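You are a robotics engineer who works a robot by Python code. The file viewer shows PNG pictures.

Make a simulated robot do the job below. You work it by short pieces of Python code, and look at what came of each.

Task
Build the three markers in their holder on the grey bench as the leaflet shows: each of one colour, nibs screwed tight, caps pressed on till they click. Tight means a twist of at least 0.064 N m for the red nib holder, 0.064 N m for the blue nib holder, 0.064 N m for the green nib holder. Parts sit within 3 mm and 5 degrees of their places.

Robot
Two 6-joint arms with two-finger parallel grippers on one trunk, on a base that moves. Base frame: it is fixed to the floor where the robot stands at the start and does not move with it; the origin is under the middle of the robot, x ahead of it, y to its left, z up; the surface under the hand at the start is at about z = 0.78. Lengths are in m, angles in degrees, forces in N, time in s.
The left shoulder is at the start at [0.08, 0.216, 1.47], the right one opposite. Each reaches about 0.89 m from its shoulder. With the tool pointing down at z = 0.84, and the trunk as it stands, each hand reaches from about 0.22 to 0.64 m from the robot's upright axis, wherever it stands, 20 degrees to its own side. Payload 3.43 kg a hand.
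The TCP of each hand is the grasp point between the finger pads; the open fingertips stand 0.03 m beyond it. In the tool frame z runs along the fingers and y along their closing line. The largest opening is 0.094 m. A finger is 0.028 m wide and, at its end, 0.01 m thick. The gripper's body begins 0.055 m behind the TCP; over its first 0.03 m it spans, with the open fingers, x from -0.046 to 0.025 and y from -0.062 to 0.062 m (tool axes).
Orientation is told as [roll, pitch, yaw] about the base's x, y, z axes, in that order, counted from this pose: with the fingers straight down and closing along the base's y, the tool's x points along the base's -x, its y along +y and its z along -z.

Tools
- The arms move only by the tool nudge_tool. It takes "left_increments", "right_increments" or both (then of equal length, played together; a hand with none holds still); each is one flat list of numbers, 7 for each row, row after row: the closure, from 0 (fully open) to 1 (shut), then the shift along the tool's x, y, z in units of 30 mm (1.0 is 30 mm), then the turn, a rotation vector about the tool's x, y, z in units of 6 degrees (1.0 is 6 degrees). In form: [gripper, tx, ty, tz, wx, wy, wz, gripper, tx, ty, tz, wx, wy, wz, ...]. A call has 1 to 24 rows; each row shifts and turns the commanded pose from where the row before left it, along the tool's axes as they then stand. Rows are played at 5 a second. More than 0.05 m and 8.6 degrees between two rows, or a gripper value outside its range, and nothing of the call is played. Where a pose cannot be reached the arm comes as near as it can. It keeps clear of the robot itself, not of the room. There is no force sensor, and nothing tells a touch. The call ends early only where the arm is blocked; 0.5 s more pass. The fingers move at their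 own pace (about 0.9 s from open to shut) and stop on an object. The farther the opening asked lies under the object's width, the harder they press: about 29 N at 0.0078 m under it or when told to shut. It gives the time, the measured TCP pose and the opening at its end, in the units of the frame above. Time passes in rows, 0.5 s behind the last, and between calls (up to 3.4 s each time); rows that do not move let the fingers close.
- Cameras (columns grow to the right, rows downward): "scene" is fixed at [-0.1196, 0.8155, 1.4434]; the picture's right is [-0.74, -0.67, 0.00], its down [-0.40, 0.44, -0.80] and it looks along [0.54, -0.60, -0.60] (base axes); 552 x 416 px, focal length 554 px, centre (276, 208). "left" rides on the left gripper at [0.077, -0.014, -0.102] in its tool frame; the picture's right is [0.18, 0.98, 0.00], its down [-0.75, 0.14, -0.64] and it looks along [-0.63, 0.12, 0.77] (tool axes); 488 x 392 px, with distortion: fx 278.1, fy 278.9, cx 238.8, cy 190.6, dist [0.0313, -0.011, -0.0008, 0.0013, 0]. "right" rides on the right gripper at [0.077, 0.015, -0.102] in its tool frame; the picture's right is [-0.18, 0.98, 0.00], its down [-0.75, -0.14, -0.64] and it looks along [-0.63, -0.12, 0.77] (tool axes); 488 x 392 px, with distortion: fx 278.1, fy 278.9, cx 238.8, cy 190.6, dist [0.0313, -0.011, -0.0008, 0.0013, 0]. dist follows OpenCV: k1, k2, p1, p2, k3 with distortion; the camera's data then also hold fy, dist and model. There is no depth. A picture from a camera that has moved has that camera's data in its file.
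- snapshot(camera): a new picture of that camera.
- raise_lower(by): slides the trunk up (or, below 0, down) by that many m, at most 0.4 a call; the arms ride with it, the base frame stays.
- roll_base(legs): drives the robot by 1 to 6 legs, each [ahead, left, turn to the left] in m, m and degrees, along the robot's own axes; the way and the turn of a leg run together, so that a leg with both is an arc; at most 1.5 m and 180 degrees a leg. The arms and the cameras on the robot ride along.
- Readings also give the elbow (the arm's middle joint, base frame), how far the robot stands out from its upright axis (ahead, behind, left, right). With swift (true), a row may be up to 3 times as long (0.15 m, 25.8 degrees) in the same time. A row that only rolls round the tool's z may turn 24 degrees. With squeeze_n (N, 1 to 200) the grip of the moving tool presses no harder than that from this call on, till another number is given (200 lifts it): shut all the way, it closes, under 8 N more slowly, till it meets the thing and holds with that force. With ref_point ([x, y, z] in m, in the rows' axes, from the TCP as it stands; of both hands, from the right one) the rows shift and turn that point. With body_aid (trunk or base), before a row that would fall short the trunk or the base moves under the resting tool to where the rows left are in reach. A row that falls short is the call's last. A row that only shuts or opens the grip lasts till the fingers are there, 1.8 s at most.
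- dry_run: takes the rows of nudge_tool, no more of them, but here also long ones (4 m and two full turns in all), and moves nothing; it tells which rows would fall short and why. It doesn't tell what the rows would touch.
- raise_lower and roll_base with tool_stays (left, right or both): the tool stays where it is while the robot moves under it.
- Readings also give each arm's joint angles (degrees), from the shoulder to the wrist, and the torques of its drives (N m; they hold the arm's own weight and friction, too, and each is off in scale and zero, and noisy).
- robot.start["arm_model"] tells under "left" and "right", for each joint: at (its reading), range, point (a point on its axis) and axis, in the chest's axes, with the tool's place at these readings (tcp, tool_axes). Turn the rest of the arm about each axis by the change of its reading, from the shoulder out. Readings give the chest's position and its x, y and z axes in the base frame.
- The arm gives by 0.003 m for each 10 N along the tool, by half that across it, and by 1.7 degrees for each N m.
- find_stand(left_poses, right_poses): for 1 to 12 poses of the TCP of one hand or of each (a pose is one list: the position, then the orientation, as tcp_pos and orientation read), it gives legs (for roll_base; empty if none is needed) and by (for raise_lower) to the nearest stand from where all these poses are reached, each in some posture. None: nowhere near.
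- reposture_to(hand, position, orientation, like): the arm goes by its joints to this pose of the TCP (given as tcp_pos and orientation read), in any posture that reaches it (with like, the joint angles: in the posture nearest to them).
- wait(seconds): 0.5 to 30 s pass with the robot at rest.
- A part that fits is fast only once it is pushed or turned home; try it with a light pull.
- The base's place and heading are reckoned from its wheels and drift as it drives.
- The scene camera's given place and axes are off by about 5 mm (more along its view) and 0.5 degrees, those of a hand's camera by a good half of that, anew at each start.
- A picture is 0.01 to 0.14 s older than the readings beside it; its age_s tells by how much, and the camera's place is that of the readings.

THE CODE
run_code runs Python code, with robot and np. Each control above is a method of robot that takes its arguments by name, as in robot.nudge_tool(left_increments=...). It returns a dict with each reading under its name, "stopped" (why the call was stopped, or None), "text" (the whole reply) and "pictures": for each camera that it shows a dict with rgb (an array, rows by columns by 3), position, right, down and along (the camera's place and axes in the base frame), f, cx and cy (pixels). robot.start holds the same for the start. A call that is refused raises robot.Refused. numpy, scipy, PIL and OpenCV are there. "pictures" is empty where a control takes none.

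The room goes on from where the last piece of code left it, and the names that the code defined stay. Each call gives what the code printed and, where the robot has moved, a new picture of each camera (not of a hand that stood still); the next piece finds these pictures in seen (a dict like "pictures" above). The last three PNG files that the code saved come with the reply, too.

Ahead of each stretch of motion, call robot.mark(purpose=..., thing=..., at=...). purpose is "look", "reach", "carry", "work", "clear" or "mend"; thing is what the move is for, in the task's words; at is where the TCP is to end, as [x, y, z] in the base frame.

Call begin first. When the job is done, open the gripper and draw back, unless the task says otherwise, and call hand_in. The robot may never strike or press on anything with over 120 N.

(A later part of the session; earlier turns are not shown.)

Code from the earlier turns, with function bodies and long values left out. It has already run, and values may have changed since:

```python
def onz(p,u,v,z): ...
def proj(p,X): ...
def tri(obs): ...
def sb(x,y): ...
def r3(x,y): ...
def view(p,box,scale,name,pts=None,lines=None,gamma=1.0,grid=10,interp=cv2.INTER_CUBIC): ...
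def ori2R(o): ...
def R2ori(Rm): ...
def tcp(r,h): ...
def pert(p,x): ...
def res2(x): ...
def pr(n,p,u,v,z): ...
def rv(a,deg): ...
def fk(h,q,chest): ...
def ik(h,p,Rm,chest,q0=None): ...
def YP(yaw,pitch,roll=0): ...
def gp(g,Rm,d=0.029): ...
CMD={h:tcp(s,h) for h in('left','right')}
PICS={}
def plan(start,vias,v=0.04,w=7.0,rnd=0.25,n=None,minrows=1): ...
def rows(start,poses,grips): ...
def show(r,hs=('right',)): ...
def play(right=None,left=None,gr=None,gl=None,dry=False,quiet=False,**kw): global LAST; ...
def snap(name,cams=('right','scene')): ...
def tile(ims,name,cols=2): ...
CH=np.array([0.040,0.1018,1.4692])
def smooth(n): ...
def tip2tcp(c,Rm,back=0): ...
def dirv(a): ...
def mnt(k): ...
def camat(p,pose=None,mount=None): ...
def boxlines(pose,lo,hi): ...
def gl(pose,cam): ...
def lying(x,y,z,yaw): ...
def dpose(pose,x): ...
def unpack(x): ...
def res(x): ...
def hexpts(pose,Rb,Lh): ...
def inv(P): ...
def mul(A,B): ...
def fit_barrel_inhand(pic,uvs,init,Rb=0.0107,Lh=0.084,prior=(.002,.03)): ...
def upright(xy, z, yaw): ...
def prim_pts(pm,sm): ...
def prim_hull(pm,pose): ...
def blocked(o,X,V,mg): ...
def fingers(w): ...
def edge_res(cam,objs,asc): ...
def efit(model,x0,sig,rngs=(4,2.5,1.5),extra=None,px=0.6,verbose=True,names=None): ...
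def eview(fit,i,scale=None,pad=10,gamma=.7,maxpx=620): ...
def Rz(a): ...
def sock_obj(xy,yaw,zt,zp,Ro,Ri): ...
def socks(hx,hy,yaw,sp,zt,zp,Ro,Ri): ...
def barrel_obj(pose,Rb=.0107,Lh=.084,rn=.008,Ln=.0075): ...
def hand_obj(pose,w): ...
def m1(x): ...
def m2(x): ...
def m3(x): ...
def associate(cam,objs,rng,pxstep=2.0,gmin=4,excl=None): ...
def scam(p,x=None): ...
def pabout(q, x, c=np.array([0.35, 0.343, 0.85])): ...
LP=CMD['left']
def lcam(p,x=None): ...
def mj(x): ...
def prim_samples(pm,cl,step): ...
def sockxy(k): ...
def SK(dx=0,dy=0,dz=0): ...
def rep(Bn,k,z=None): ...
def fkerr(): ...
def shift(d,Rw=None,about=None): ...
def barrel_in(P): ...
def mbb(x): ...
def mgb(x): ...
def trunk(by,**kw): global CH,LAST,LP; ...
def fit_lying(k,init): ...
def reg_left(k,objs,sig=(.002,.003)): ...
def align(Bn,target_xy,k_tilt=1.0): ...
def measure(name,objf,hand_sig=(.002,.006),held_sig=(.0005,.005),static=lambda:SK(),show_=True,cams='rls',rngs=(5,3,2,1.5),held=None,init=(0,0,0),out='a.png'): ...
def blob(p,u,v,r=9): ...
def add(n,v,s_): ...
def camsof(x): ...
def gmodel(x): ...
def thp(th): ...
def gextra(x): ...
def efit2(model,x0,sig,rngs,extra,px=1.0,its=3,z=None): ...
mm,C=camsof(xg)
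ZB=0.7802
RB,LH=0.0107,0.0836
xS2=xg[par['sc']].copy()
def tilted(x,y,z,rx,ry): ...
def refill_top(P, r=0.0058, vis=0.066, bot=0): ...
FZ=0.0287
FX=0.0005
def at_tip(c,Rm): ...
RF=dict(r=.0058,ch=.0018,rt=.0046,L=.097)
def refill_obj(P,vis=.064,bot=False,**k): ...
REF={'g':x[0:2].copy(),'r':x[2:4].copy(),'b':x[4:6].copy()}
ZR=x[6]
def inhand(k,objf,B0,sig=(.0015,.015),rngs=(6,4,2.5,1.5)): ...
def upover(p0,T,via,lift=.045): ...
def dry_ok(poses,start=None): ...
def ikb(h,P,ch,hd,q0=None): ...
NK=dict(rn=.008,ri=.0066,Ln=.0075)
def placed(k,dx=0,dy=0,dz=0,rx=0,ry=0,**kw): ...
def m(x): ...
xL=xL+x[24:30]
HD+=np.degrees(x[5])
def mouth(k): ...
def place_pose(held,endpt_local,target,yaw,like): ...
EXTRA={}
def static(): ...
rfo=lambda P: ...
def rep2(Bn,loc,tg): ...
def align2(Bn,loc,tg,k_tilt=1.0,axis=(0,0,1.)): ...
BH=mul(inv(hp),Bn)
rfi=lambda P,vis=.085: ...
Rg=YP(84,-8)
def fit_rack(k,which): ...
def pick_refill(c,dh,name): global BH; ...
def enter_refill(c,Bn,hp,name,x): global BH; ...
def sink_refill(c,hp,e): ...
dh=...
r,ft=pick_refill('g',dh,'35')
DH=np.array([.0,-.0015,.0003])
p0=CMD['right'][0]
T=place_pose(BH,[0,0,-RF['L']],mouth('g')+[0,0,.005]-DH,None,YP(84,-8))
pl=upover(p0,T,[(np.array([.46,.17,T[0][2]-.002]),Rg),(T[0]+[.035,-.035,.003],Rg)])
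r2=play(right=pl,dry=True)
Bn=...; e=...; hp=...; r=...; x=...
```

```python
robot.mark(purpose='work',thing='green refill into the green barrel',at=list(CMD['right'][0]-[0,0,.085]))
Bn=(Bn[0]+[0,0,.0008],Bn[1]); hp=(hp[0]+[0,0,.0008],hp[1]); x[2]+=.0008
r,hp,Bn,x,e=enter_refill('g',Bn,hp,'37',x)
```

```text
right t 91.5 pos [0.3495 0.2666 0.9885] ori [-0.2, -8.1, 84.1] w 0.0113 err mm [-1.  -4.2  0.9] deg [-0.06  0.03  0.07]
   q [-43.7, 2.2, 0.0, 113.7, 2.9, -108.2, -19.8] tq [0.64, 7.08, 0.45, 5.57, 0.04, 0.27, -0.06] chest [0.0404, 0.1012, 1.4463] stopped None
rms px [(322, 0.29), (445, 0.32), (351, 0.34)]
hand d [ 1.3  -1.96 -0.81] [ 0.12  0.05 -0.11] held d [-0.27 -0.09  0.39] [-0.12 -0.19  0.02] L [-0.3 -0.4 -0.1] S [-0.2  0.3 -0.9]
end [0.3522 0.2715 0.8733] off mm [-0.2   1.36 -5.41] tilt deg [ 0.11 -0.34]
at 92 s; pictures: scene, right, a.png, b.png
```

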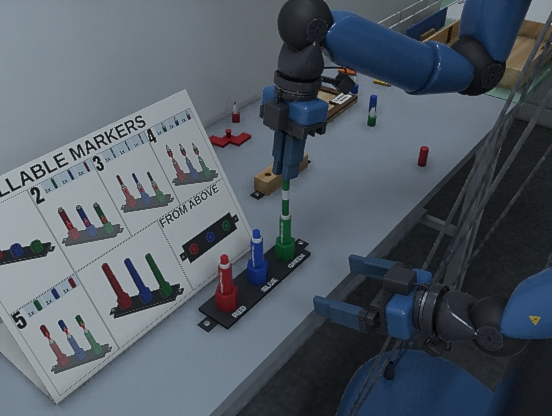

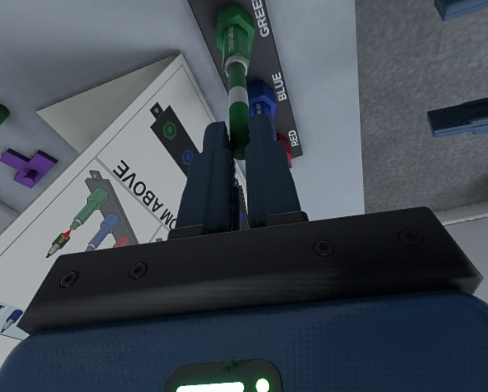

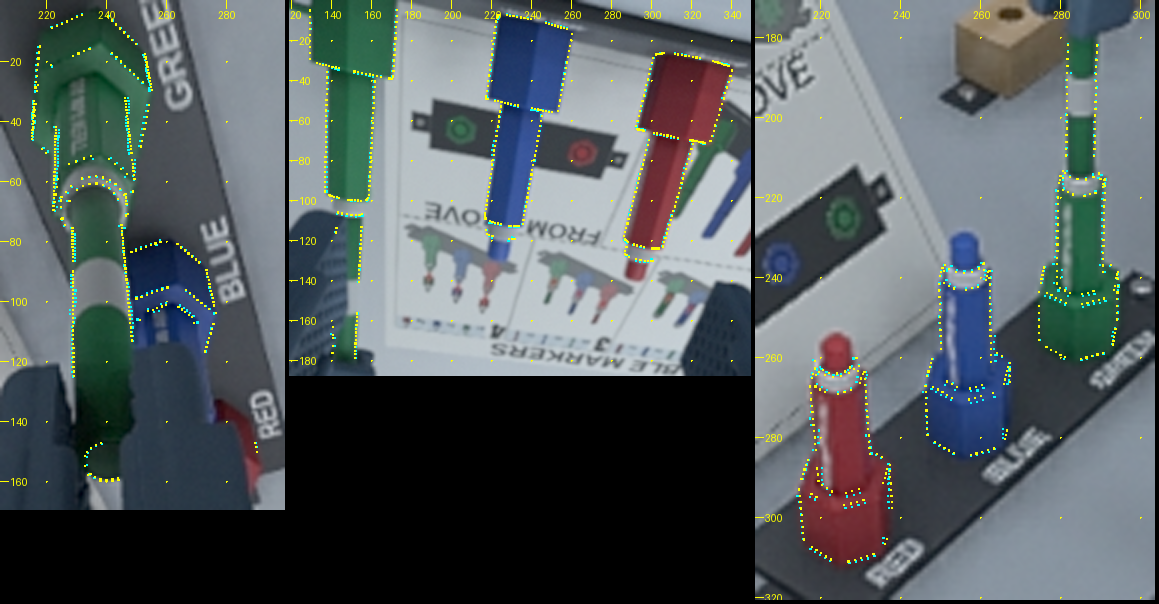

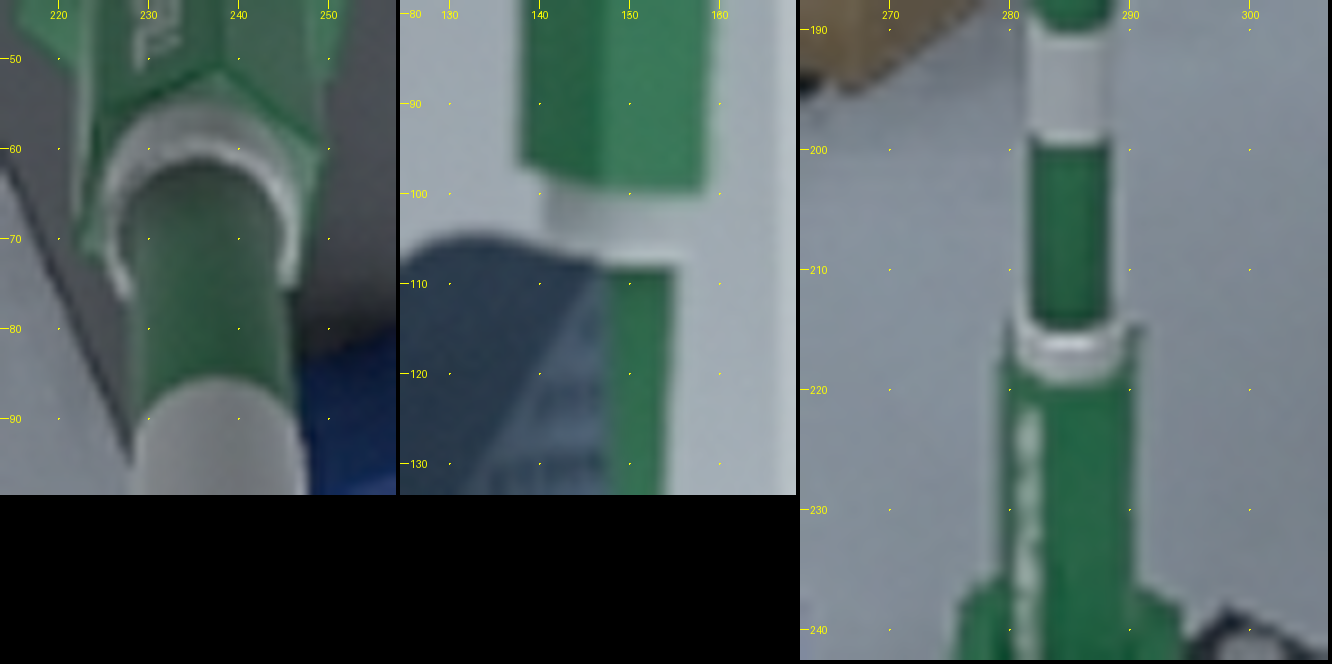

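```python
e2=e.copy(); e2[:2]=mouth('g')[:2]+(e[:2]-mouth('g')[:2])*.6
r=sink_refill('g',hp,e2)
snap('38',('right','left','scene'))
NB=dict(r=.0105,h=.021,r2=.0062,h2=.044,r3=.004,rt=.002,H=.053)
def nib_obj(P,bot=2,**k):
    d=dict(NB,**k)
    return dict(pose=P,prims=[dict(k='cyl',r=d['r'],z0=0,z1=d['h'],bot=bot,top=1),dict(k='cyl',r=d['r2'],r1=d['r3'],z0=d['h'],z1=d['h2'],bot=1,top=0),dict(k='cyl',r=d['rt'],z0=d['h2'],z1=d['H'],bot=0,top=2)])
CP=dict(r=.0095,h=.048)
def cap_obj(P,bot=2,**k):
    d=dict(CP,**k)
    return dict(pose=P,prims=[dict(k='cyl',r=d['r'],z0=0,z1=d['h']-.002,bot=bot,top=0),dict(k='cyl',r=d['r'],r1=d['r']-.002,z0=d['h']-.002,z1=d['h'],bot=0,top=2,side=0)])
def up(x,y,z=None): return np.array([x,y,ZB if z is None else z]),np.eye(3)
def m(x):
    k=dict(r=x[4],h=x[5],r2=x[6],h2=x[7],r3=x[8],rt=x[9],H=x[10]); g=nib_obj(up(*x[0:2]),**k); b=nib_obj(up(*x[2:4]),**k); c=cap_obj(up(*x[11:13]),r=x[13],h=x[14])
    return [(C['2_r'],[g,b,c]),(C['0_r'],[g,c,hand_obj(PICS['0_r']['cmd'],.094)]),(C['0_s'],[g,c])]
x,sd,ft=efit(m,[.5139,-.238,.654,-.359,.0105,.021,.0062,.044,.004,.002,.053,.5535,-.301,.0095,.048],[.002]*2+[.004]*2+[.001,.002,.001,.002,.001,.0005,.002,.003,.003,.001,.003],rngs=(3,2,1.5),names='gx gy bx by r h r2 h2 r3 rt H cx cy cr ch'.split())
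tile([eview(ft,0,6),eview(ft,1,8),eview(ft,2,12)],'a.png',3)
```

```text
right t 93.3 pos [0.3482 0.2653 0.9115] ori [-0.2, -8.4, 84.1] w 0.0113 err mm [-2.4 -4.6  0.7] deg [0.24 0.   0.07]
   q [-43.7, -0.8, 0.0, 103.1, 2.8, -94.4, -20.5] tq [0.11, 6.02, 0.56, 5.41, 0.03, -0.1, -0.03] chest [0.0405, 0.1013, 1.4463] stopped None
rms px [(162, 0.22), (119, 0.27), (50, 0.28)]
gx=0.5146±0.0001; gy=-0.2392±0.0001; bx=0.6536±0.0003; by=-0.3591±0.0003; r=0.0103±0.0001; h=0.0235±0.0004; r2=0.0058±0.0002; h2=0.0441±0.0020; r3=0.0055±0.0003; rt=0.0019±0.0001; H=0.0522±0.0005; cx=0.5537±0.0002; cy=-0.2995±0.0002; cr=0.0092±0.0001; ch=0.0436±0.0013
at 93 s; pictures: scene, right, a.png
```

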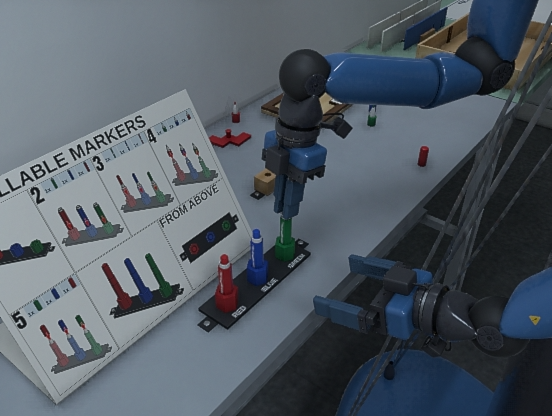

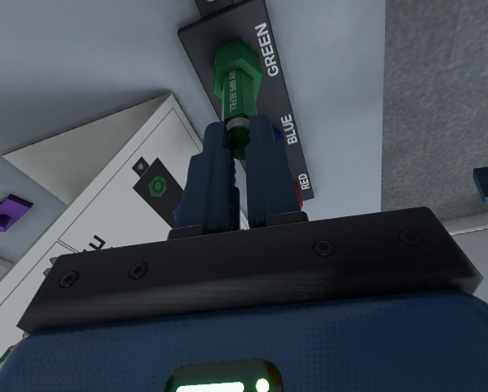

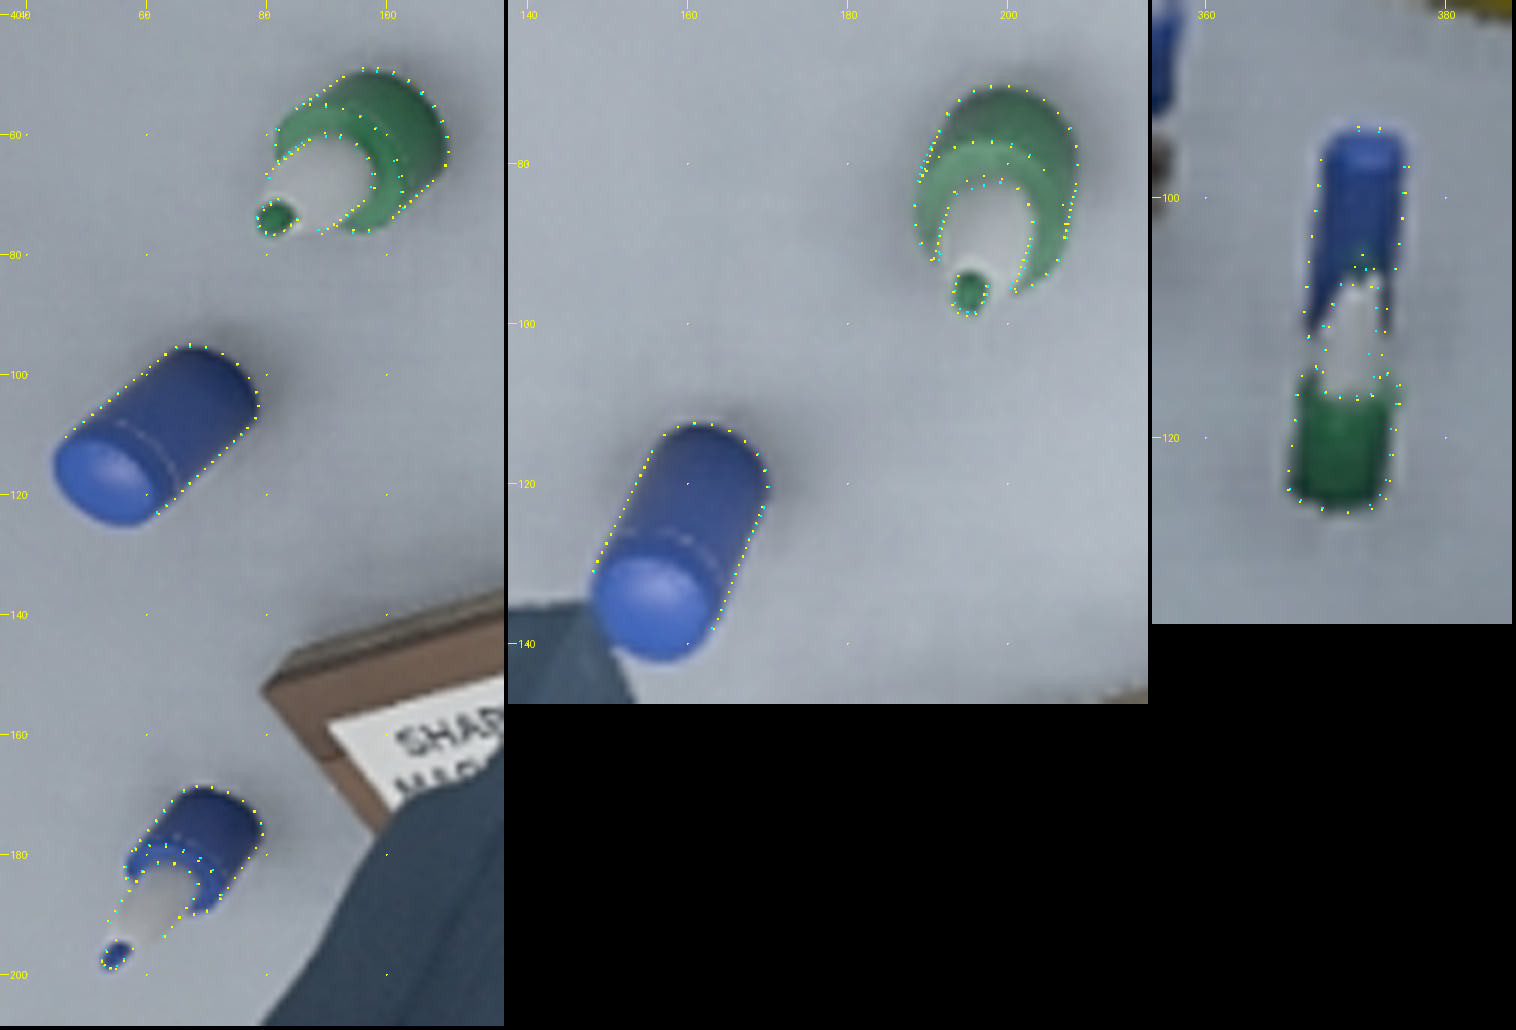

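```python
NB=dict(r=.0103,h=.0235,r2=.0059,h2=.040,h3=.0465,r3=.003,rt=.0019,H=.0522)
def nib_obj(P,bot=2,**k):
    d=dict(NB,**k)
    return dict(pose=P,prims=[dict(k='cyl',r=d['r'],z0=0,z1=d['h'],bot=bot,top=1),dict(k='cyl',r=d['r2'],z0=d['h'],z1=d['h2'],bot=1,top=0),dict(k='cyl',r=d['r2'],r1=d['r3'],z0=d['h2'],z1=d['h3'],occ=True),dict(k='cyl',r=d['rt'],z0=d['h3'],z1=d['H'],bot=1,top=2)])
NIB={'g':np.array([.5146,-.2392]),'b':np.array([.6536,-.3591]),'r':np.array([.7745,-.026])}
def vert(xy,ztip,yaw): return np.array([xy[0],xy[1],ztip+FZ]),YP(yaw,0)
p0=CMD['right'][0]; PB=vert(NIB['g']+[0.001,.002],.818,120)
pl=plan(CMD['right'],[(p0+[0.004,-.006,.033],CMD['right'][1]),(np.array([.43,.03,.935]),YP(100,-5)),vert(NIB['g']+[-.004,.012],.868,118),PB],v=.047)
for p_,R_ in pl: print(p_.round(3),R2ori(R_).round(0),ikb('right',(p_,R_),CH,HD,[0,0,0,100,0,-100,-80])[0].round(0))
r=play(right=[CMD['right']]+pl,gr=.66,dry=True)
if 'short' not in r['text']:
    robot.mark(purpose='clear',thing='green refill',at=list(p0+[0,0,.025]))
    r=play(right=[CMD['right']],gr=.66,quiet=True)
    robot.mark(purpose='reach',thing='green nib holder',at=list(PB[0]))
    r=play(right=pl,gr=[.66]*4+[.55]*(len(pl)-4))
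    snap('39',('right','left','scene'))
    tile([view(PICS['39_r'],(190,60,290,200),7,None,gamma=.8),view(PICS['39_l'],(120,70,335,160),4,None,gamma=.8)],'b.png',3)
```

```text
[0.353 0.267 0.928] [-0. -8. 84.] [-43.  -0.   0. 105.   3. -98. -21.]
[0.36  0.246 0.943] [-0. -8. 85.] [ -40.   -2.    0.  110.    3. -101.  -25.]
[0.374 0.203 0.941] [-0. -7. 88.] [ -34.   -6.    0.  114.    4. -102.  -33.]
[0.388 0.16  0.94 ] [-0. -7. 91.] [ -27.   -9.    0.  117.    5. -103.  -43.]
[0.402 0.117 0.938] [-0. -6. 94.] [ -19.  -12.    0.  119.    5. -104.  -54.]
[0.416 0.074 0.935] [-0. -6. 97.] [ -10.  -14.    0.  120.    5. -104.  -66.]
[0.429 0.031 0.932] [ -0.  -5. 100.] [  -0.  -15.    0.  120.    5. -105.  -79.]
[ 0.443 -0.012  0.927] [ -0.  -4. 103.] [   9.  -14.    0.  119.    4. -105.  -91.]
[ 0.457 -0.055  0.922] [ -0.  -3. 106.] [  18.  -13.    0.  117.    3. -105. -103.]
[ 0.47  -0.098  0.916] [ -0.  -3. 109.] [  26.  -11.    0.  114.    2. -104. -115.]
[ 0.483 -0.141  0.91 ] [ -0.  -2. 112.] [  33.   -8.    0.  110.    2. -103. -125.]
[ 0.497 -0.183  0.903] [ -0.  -1. 115.] [  39.   -4.    0.  106.    1. -102. -135.]
[ 0.509 -0.222  0.892] [ -0.  -0. 118.] [  44.   -0.    0.  100.    0.  -99. -142.]
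[ 0.514 -0.234  0.864] [  0.   0. 119.] [  45.    1.    0.   93.   -0.  -94. -145.]
[ 0.516 -0.237  0.847] [  0.   0. 120.] [  46.    2.    0.   89.   -0.  -91. -146.]
DRY 16 every row is in reach
right t 97.4 pos [ 0.5163 -0.2396  0.8458] ori [0.3, -0.1, 120.0] w 0.0421 err mm [ 0.7 -2.4 -0.9] deg [-0.06  0.31  0.  ]
   q [45.7, 2.2, 0.0, 88.1, -0.1, -90.6, -146.2] tq [0.04, 7.22, 0.54, 5.55, -0.08, 0.14, 0.02] chest [0.0404, 0.1011, 1.4463] stopped None
at 97 s; pictures: scene, right, b.png
```

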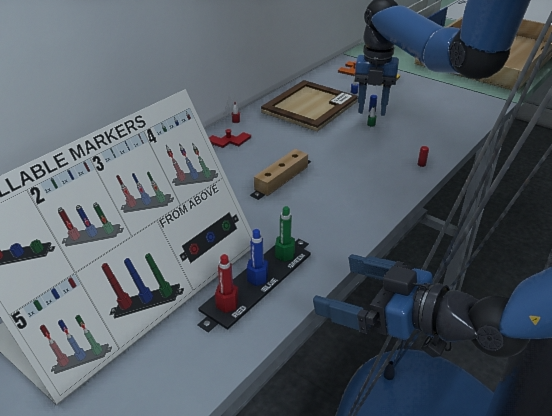

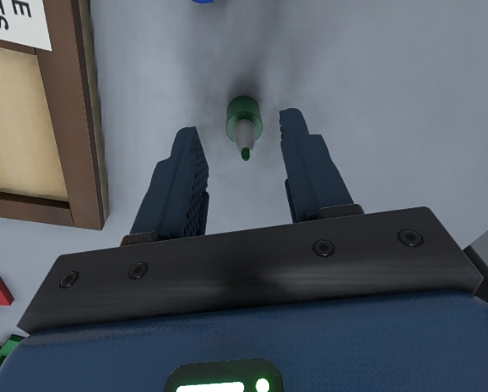

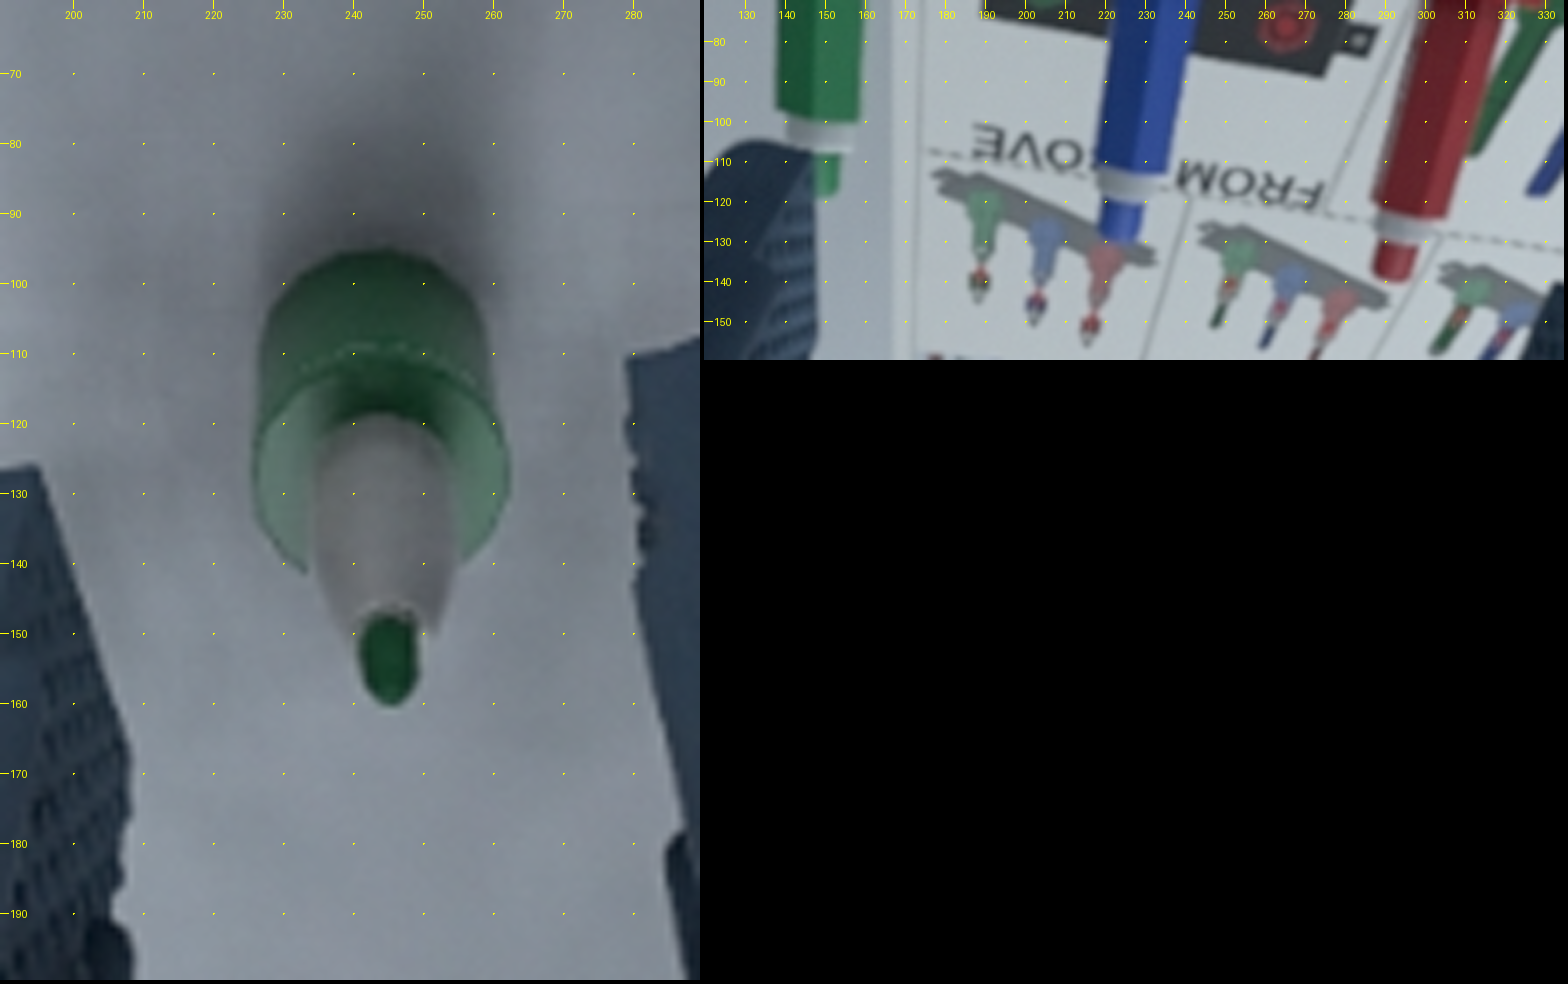

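```python
p=PICS['39_r']
def m(x):
    hp=dpose(p['cmd'],x[:6]); k=dict(r=x[6],h=x[7],r2=x[8],h3=x[9],rt=x[10],H=x[11]); g=nib_obj(up(*NIB['g']),**k)
    g2=nib_obj(up(*(NIB['g']+x[12:14])),**k); g3=nib_obj(up(*(NIB['g']+x[14:16])),**k)
    return [(camat(p,hp),[g,hand_obj(hp,p['w'])]),(C['2_r'],[g2]),(C['0_r'],[g3])]
x,sd,ft=efit(m,[0,0,-.001,0,0,0,.0103,.0235,.0059,.0465,.0019,.0522,0,0,0,0],[.003,.003,.0007,.002,.002,.002,.0002,.001,.0003,.002,.0003,.001]+[.001]*4,rngs=(7,4,2.5,1.5),names='x y z rx ry rz r h r2 h3 rt H'.split())
tile([eview(ft,0,8),eview(ft,1,8),eview(ft,2,8)],'a.png',3)
dh=x[:3].copy(); hp=dpose(p['cmd'],x[:6]); print(mul(inv(hp),up(*NIB['g']))[0]); NB.update(r=x[6],h=x[7],r2=x[8],h3=x[9],rt=x[10],H=x[11])
```

```text
rms px [(136, 0.26), (71, 0.22), (80, 0.27)]
x=0.0001±0.0001; y=0.0000±0.0003; z=-0.0017±0.0006; rx=-0.0005±0.0019; ry=0.0012±0.0017; rz=0.0000±0.0020; r=0.0105±0.0001; h=0.0230±0.0004; r2=0.0058±0.0001; h3=0.0469±0.0005; rt=0.0020±0.0001; H=0.0518±0.0004
[0.00122035 0.00191116 0.06484839]
at 97 s; pictures: a.png
```

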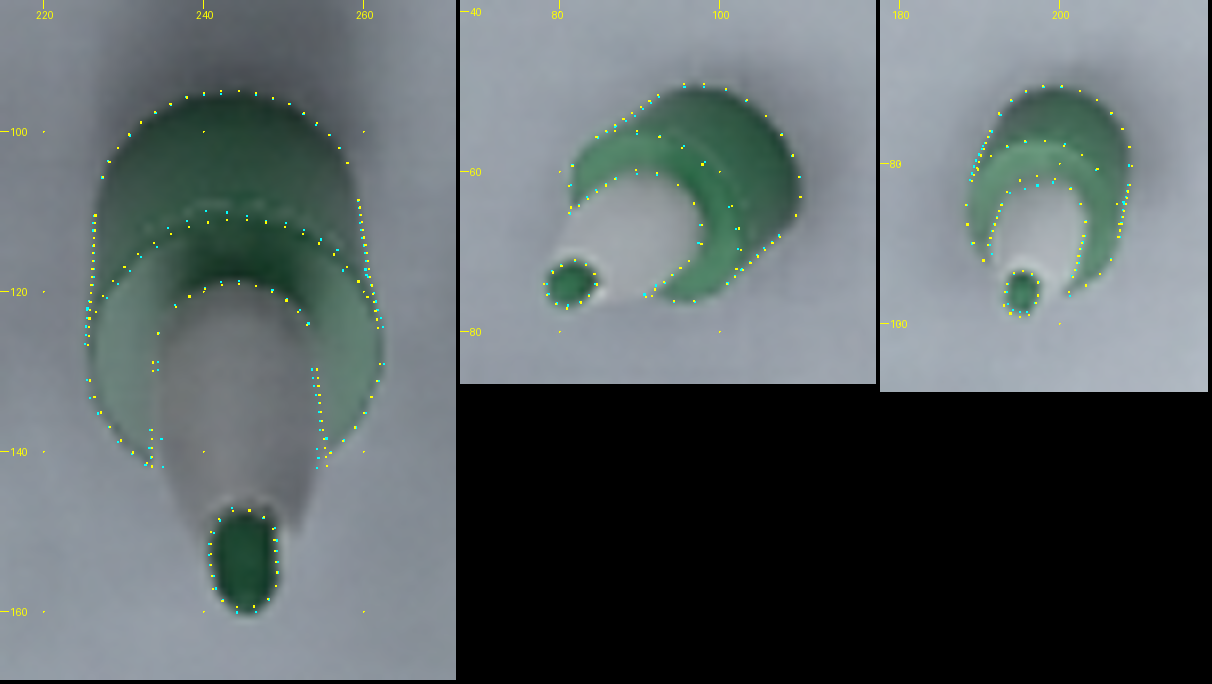

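```python
def grab_at(loc_now,loc_goal,g_open,sq,name,cams=('right',)):
    p_,R_=CMD['right']; G=(p_+R_@(np.array(loc_now)-loc_goal),R_)
    d=G[0]-p_; n=max(3,int(np.ceil(np.linalg.norm(d)/.012))+1)
    pl=[(p_+[d[0]*min(1,u*1.7),d[1]*min(1,u*1.7),d[2]*u],R_) for u in smooth(n)]
    r=play(right=pl+[pl[-1]]*2,gr=[g_open]*(len(pl)+1)+[1.0],squeeze_n=sq); snap(name,cams); return r
loc=mul(inv(hp),up(*NIB['g'])); goal=np.array([0,-.0005,FZ+.006])
robot.mark(purpose='reach',thing='green nib holder',at=[*NIB['g'],ZB+.006+FZ])
r=grab_at(loc[0],goal,.55,10,'40')
B0=(goal,np.diag([-1.,1,-1]))
BH,ft=inhand('40_r',nib_obj,B0,sig=(.0015,.01),rngs=(4,2.5,1.5)); print(BH[0])
tile([eview(ft,0,7),view(PICS['40_r'],(200,90,290,210),7,None,gamma=.6)],'a.png')
```

```text
right t 100.6 pos [ 0.5126 -0.2432  0.8158] ori [0.3, -0.1, 120.1] w 0.0205 err mm [-1.5 -3.7 -0.8] deg [-0.06  0.31  0.1 ]
   q [46.6, 2.8, 0.0, 82.2, -0.2, -85.3, -147.1] tq [0.47, 7.82, 0.68, 4.95, 0.02, 0.14, -0.05] chest [0.0404, 0.101, 1.4463] stopped None
rms px [(104, 0.31)]
x=-0.0011±0.0003; y=0.0005±0.0002; z=0.0006±0.0005; rx=0.0026±0.0045; ry=-0.0028±0.0064; rz=-0.0000±0.0010
[-0.00106717  0.00003536  0.03525635]
at 101 s; pictures: scene, right, a.png
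```

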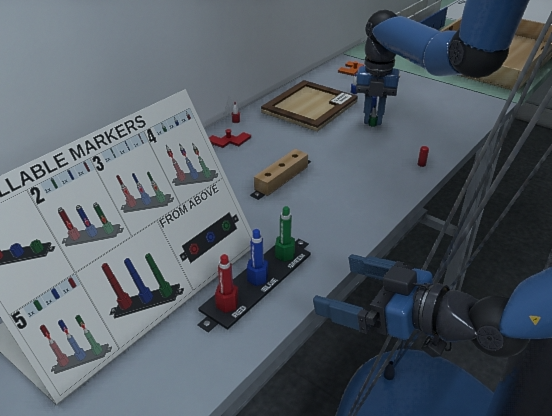

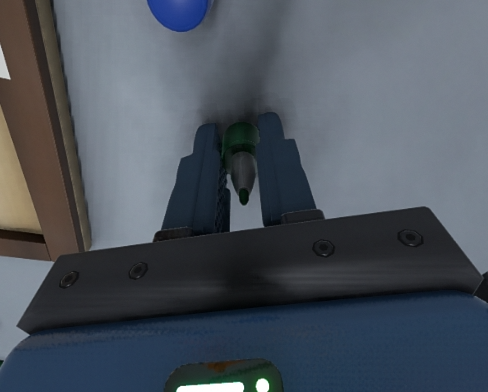

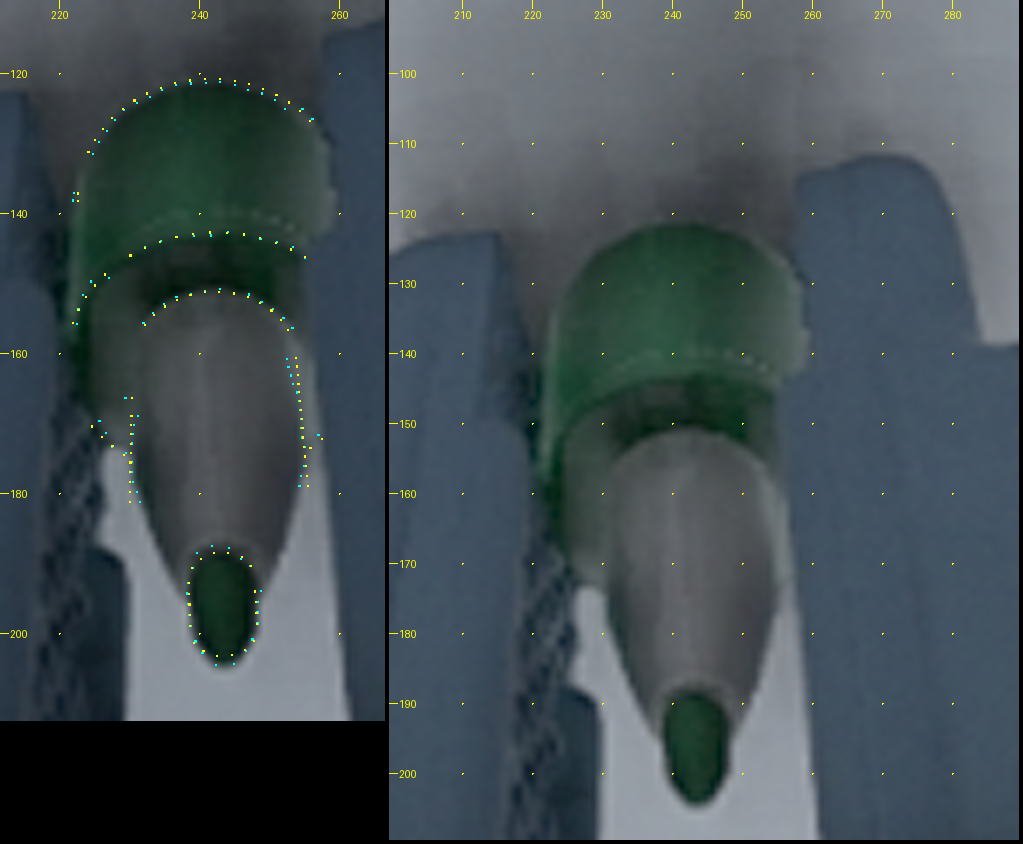

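```python
BH=(BH[0],B0[1])
EXTRA={}
def fit_barrels(name):
    pL,pS=PICS[name+'_l'],PICS[name+'_s']
    def m(x):
        ob=SK()
        for i,k in enumerate('rbg'):
            b=placed(k,*x[5*i:5*i+5]); P=b['pose']; ob+=[b,refill_obj((P[0]+P[1][:,2]*(LH+NK['Ln']+x[15+i]),np.eye(3)),vis=x[15+i])]
        return [(lcam(pL,xL+x[18:24]),ob+[hand_obj(LP,.094)]),(scam(pS,xS2+x[24:30]),ob)]
    x0=np.r_[np.concatenate([[0,0,.0006,0,0] for k in 'rbg']),[.011]*3,np.zeros(12)]
    x,sd,ft=efit(m,x0,[.0004,.0004,.0002,.008,.008]*3+[.002]*3+[.0005]*3+[.001]*3+[.001]*3+[.001]*3,rngs=(2,1.5,1.2))
    print('protrusion',x[15:18].round(4)); return x,ft
x,ft=fit_barrels('39'); PL={k:x[5*i:5*i+5].copy() for i,k in enumerate('rbg')}; print({k:mouth(k).round(4) for k in 'rbg'}); PRO=x[15:18].mean()
for k in 'rbg': EXTRA['r'+k]=refill_obj((mouth(k)+[0,0,PRO],np.eye(3)),vis=PRO)
DH=np.array([.0008,-.0015,-.0008])
def over(c,z,yaw,DH=DH):
    Rm=YP(yaw,0); return np.r_[mouth(c)[:2],z]-Rm@BH[0]-DH,Rm
T=over('g',mouth('g')[2]+PRO+.005,228); p0=CMD['right'][0]
pl=plan(CMD['right'],[(p0+[-.008,.012,.07],YP(121,0)),(np.array([.44,.0,.94]),YP(168,0)),(T[0]+[.014,-.05,.012],YP(220,0)),T],v=.047,w=8.3)
for p_,R_ in pl: print(p_.round(3),R2ori(R_).round(0),ikb('right',(p_,R_),CH,HD,[0,0,0,100,0,-100,-140])[0].round(0))
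r=play(right=pl,dry=True)
```

```text
rms px [(456, 0.31), (352, 0.34)]
protrusion [0.0118 0.0119 0.0118]
{'r': array([0.3429, 0.4206, 0.8786]), 'b': array([0.3477, 0.3459, 0.8787]), 'g': array([0.3524, 0.2701, 0.8788])}
[ 0.512 -0.237  0.833] [  0.   0. 120.] [  46.    2.    0.   87.   -0.  -88. -147.]
[ 0.508 -0.23   0.866] [  0.   0. 121.] [  45.   -0.    0.   94.   -0.  -94. -147.]
[ 0.5   -0.206  0.891] [  0.   0. 126.] [  42.   -3.    0.  102.   -0.  -99. -148.]
[ 0.489 -0.168  0.901] [  0.   0. 133.] [  37.   -6.    0.  107.   -0. -101. -150.]
[ 0.478 -0.13   0.91 ] [  0.   0. 141.] [  30.   -9.    0.  112.   -0. -103. -152.]
[ 0.467 -0.091  0.918] [  0.   0. 149.] [  23.  -12.    0.  116.   -0. -104. -153.]
[ 0.455 -0.054  0.926] [  0.   0. 157.] [  15.  -13.    0.  118.   -0. -105. -153.]
[ 0.444 -0.017  0.932] [  0.   0. 165.] [   7.  -14.    0.  120.   -0. -106. -152.]
[0.433 0.019 0.936] [  0.   0. 173.] [  -1.  -14.    0.  121.   -0. -107. -152.]
[0.422 0.054 0.94 ] [   0.    0. -179.] [  -9.  -13.    0.  121.    0. -108. -152.]
[0.411 0.088 0.941] [   0.    0. -171.] [ -17.  -12.    0.  120.    0. -108. -153.]
[0.399 0.122 0.942] [   0.    0. -163.] [ -23.  -10.    0.  118.    0. -108. -154.]
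[0.388 0.156 0.943] [   0.    0. -156.] [ -29.   -7.    0.  116.    0. -109. -156.]
[0.377 0.19  0.943] [   0.    0. -148.] [ -35.   -4.    0.  112.    0. -109. -158.]
[0.366 0.225 0.942] [   0.    0. -140.] [ -40.   -0.    0.  108.    0. -108. -161.]
[0.357 0.256 0.936] [   0.    0. -135.] [ -43.    3.    0.  103.    0. -107. -163.]
[0.352 0.272 0.932] [   0.    0. -132.] [ -45.    5.    0.  100.    0. -105. -163.]
DRY 17 every row is in reach
at 101 s; pictures: scene
```

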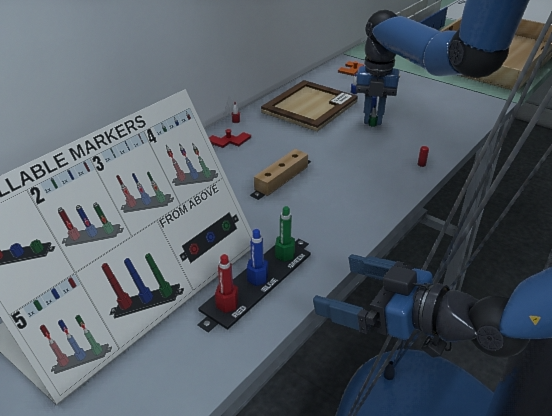

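```python
robot.mark(purpose='carry',thing='green nib holder',at=list(T[0]-[0,0,.018]))
r=play(right=pl)
snap('41',('right','left','scene'))
hp,Bn,x=measure('41',nib_obj,static=static,held_sig=(.0005,.005),hand_sig=(.0015,.003),rngs=(5,3,2,1.5,1.2),init=DH)
e=rep2(Bn,[0,0,0],mouth('g'))
def closeups(name,pt,hp,out='b.png',h=(25,40)):
    ims=[]
    for cm,sc_,k in((camat(PICS[name+'_r'],hp),6,1.6),(lcam(PICS[name+'_l'],xL),9,1),(scam(PICS[name+'_s'],xS2),12,.8)):
        u,v=proj(cm,pt)[0]; a,b=(h if sc_!=12 else h[::-1]); ims.append(view(cm,(u-24*k,v-a*k,u+24*k,v+b*k),sc_,None,gamma=.65))
    tile(ims,out,3)
closeups('41',mouth('g'),hp)
```

```text
right t 104.6 pos [0.3517 0.2706 0.9308] ori [0.0, -0.2, -132.1] w 0.0205 err mm [-0.6 -1.8 -0.9] deg [-0.15  0.13 -0.1 ]
   q [-45.2, 4.9, 0.0, 100.4, 0.0, -105.5, -163.3] tq [1.04, 7.9, 0.64, 5.74, 0.07, 0.16, -0.03] chest [0.0394, 0.1007, 1.446] stopped None
rms px [(510, 0.34), (459, 0.31), (344, 0.33)]
hand d [ 0.81 -0.38 -1.81] [-0.19  0.41 -0.26] held d [0.1  0.08 0.04] [ 0.01 -0.06  0.  ] L [ 0.1 -0.5 -0. ] S [-0.   0.  -0.7]
end [0.3523 0.2711 0.8946] off mm [-0.12  1.02 15.76] tilt deg [0.46 0.22]
at 105 s; pictures: scene, right, a.png, b.png
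```

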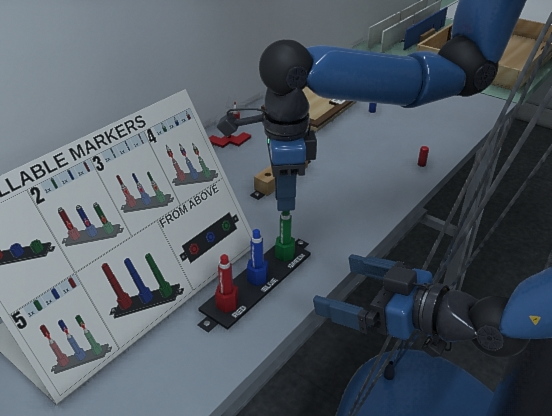

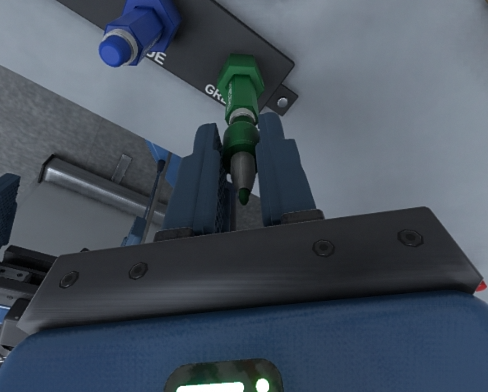

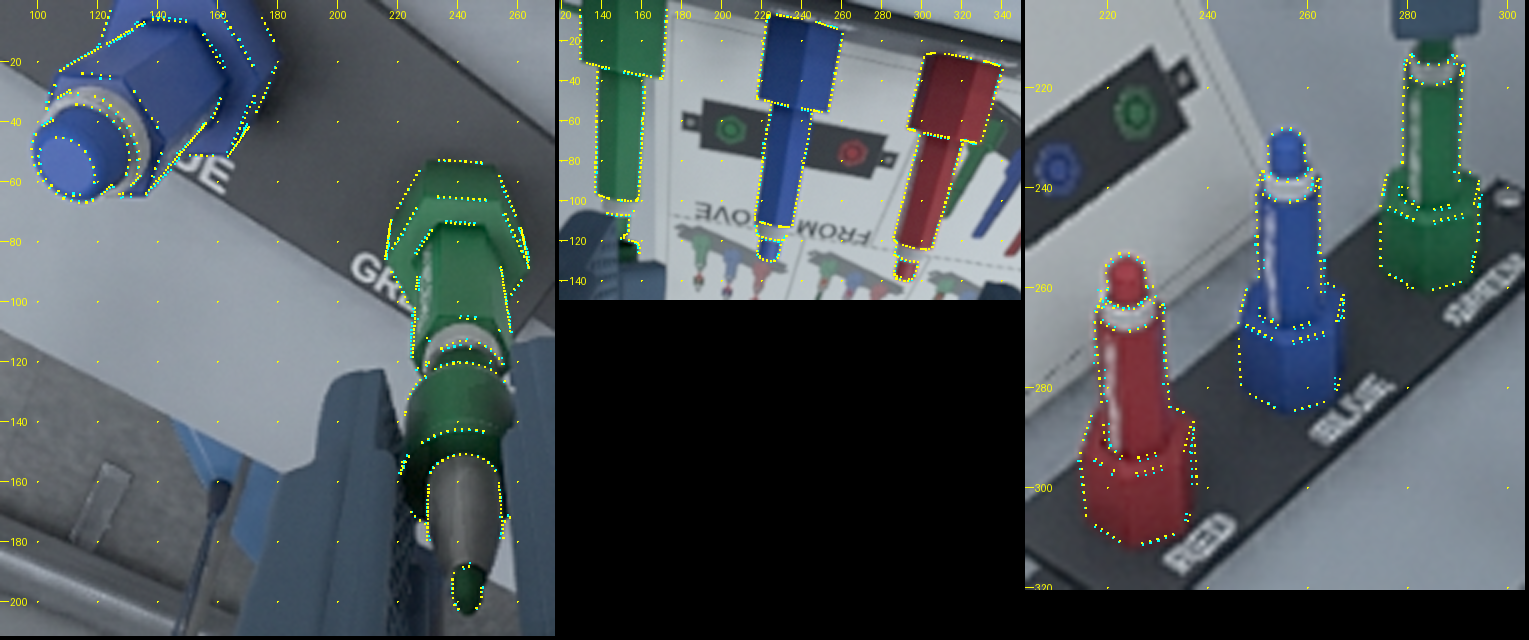

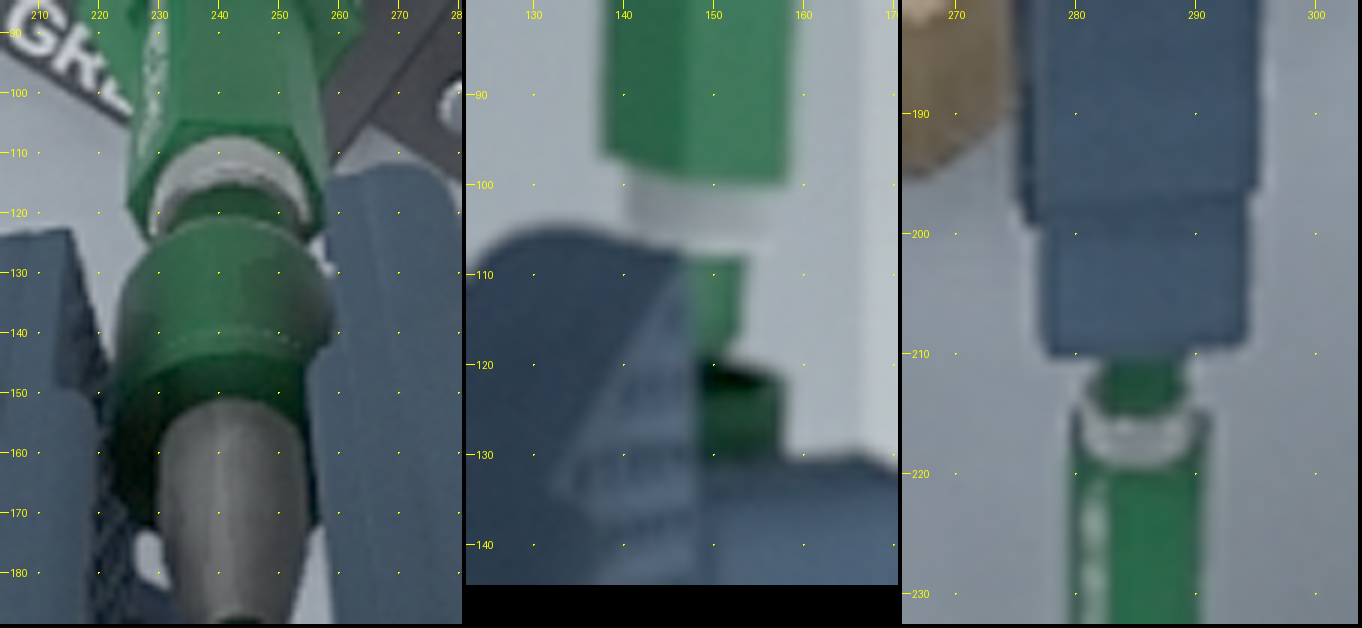

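```python
f=align2(Bn,[0,0,0],mouth('g'),.7); BH=mul(inv(hp),Bn); gap=e[2]-mouth('g')[2]
robot.mark(purpose='work',thing='green nib holder onto the green barrel',at=list(f(-gap-.007)[0]))
r=play(right=[f(-.002),f(-.007),f(-gap+.004),f(-gap+.0012)])
snap('42',('right','left','scene'))
hp,Bn,x=measure('42',nib_obj,static=static,held_sig=(.0003,.003),hand_sig=(.0015,.003),rngs=(3,2,1.5,1.2),init=x[:3])
e=rep2(Bn,[0,0,0],mouth('g')); closeups('42',mouth('g'),hp)
```

```text
right t 105.8 pos [0.35   0.2674 0.9181] ori [0.2, 0.2, -131.5] w 0.0205 err mm [-2.2 -3.9  1. ] deg [-0.14  0.04  0.5 ]
   q [-45.1, 4.0, 0.0, 99.1, -0.2, -102.8, -163.9] tq [0.51, 7.58, 0.61, 5.3, 0.0, 0.15, -0.02] chest [0.0394, 0.1009, 1.446] stopped None
rms px [(378, 0.33), (447, 0.31), (321, 0.33)]
hand d [ 1.42 -0.69  0.07] [-0.39  0.31 -0.14] held d [ 0.07 -0.09  0.07] [0.1  0.02 0.  ] L [ 0.1 -0.4  0. ] S [-0.1  0.1 -0.5]
end [0.353  0.2698 0.8818] off mm [ 0.64 -0.32  3.  ] tilt deg [0.1  0.19]
at 106 s; pictures: scene, right, a.png, b.png
```

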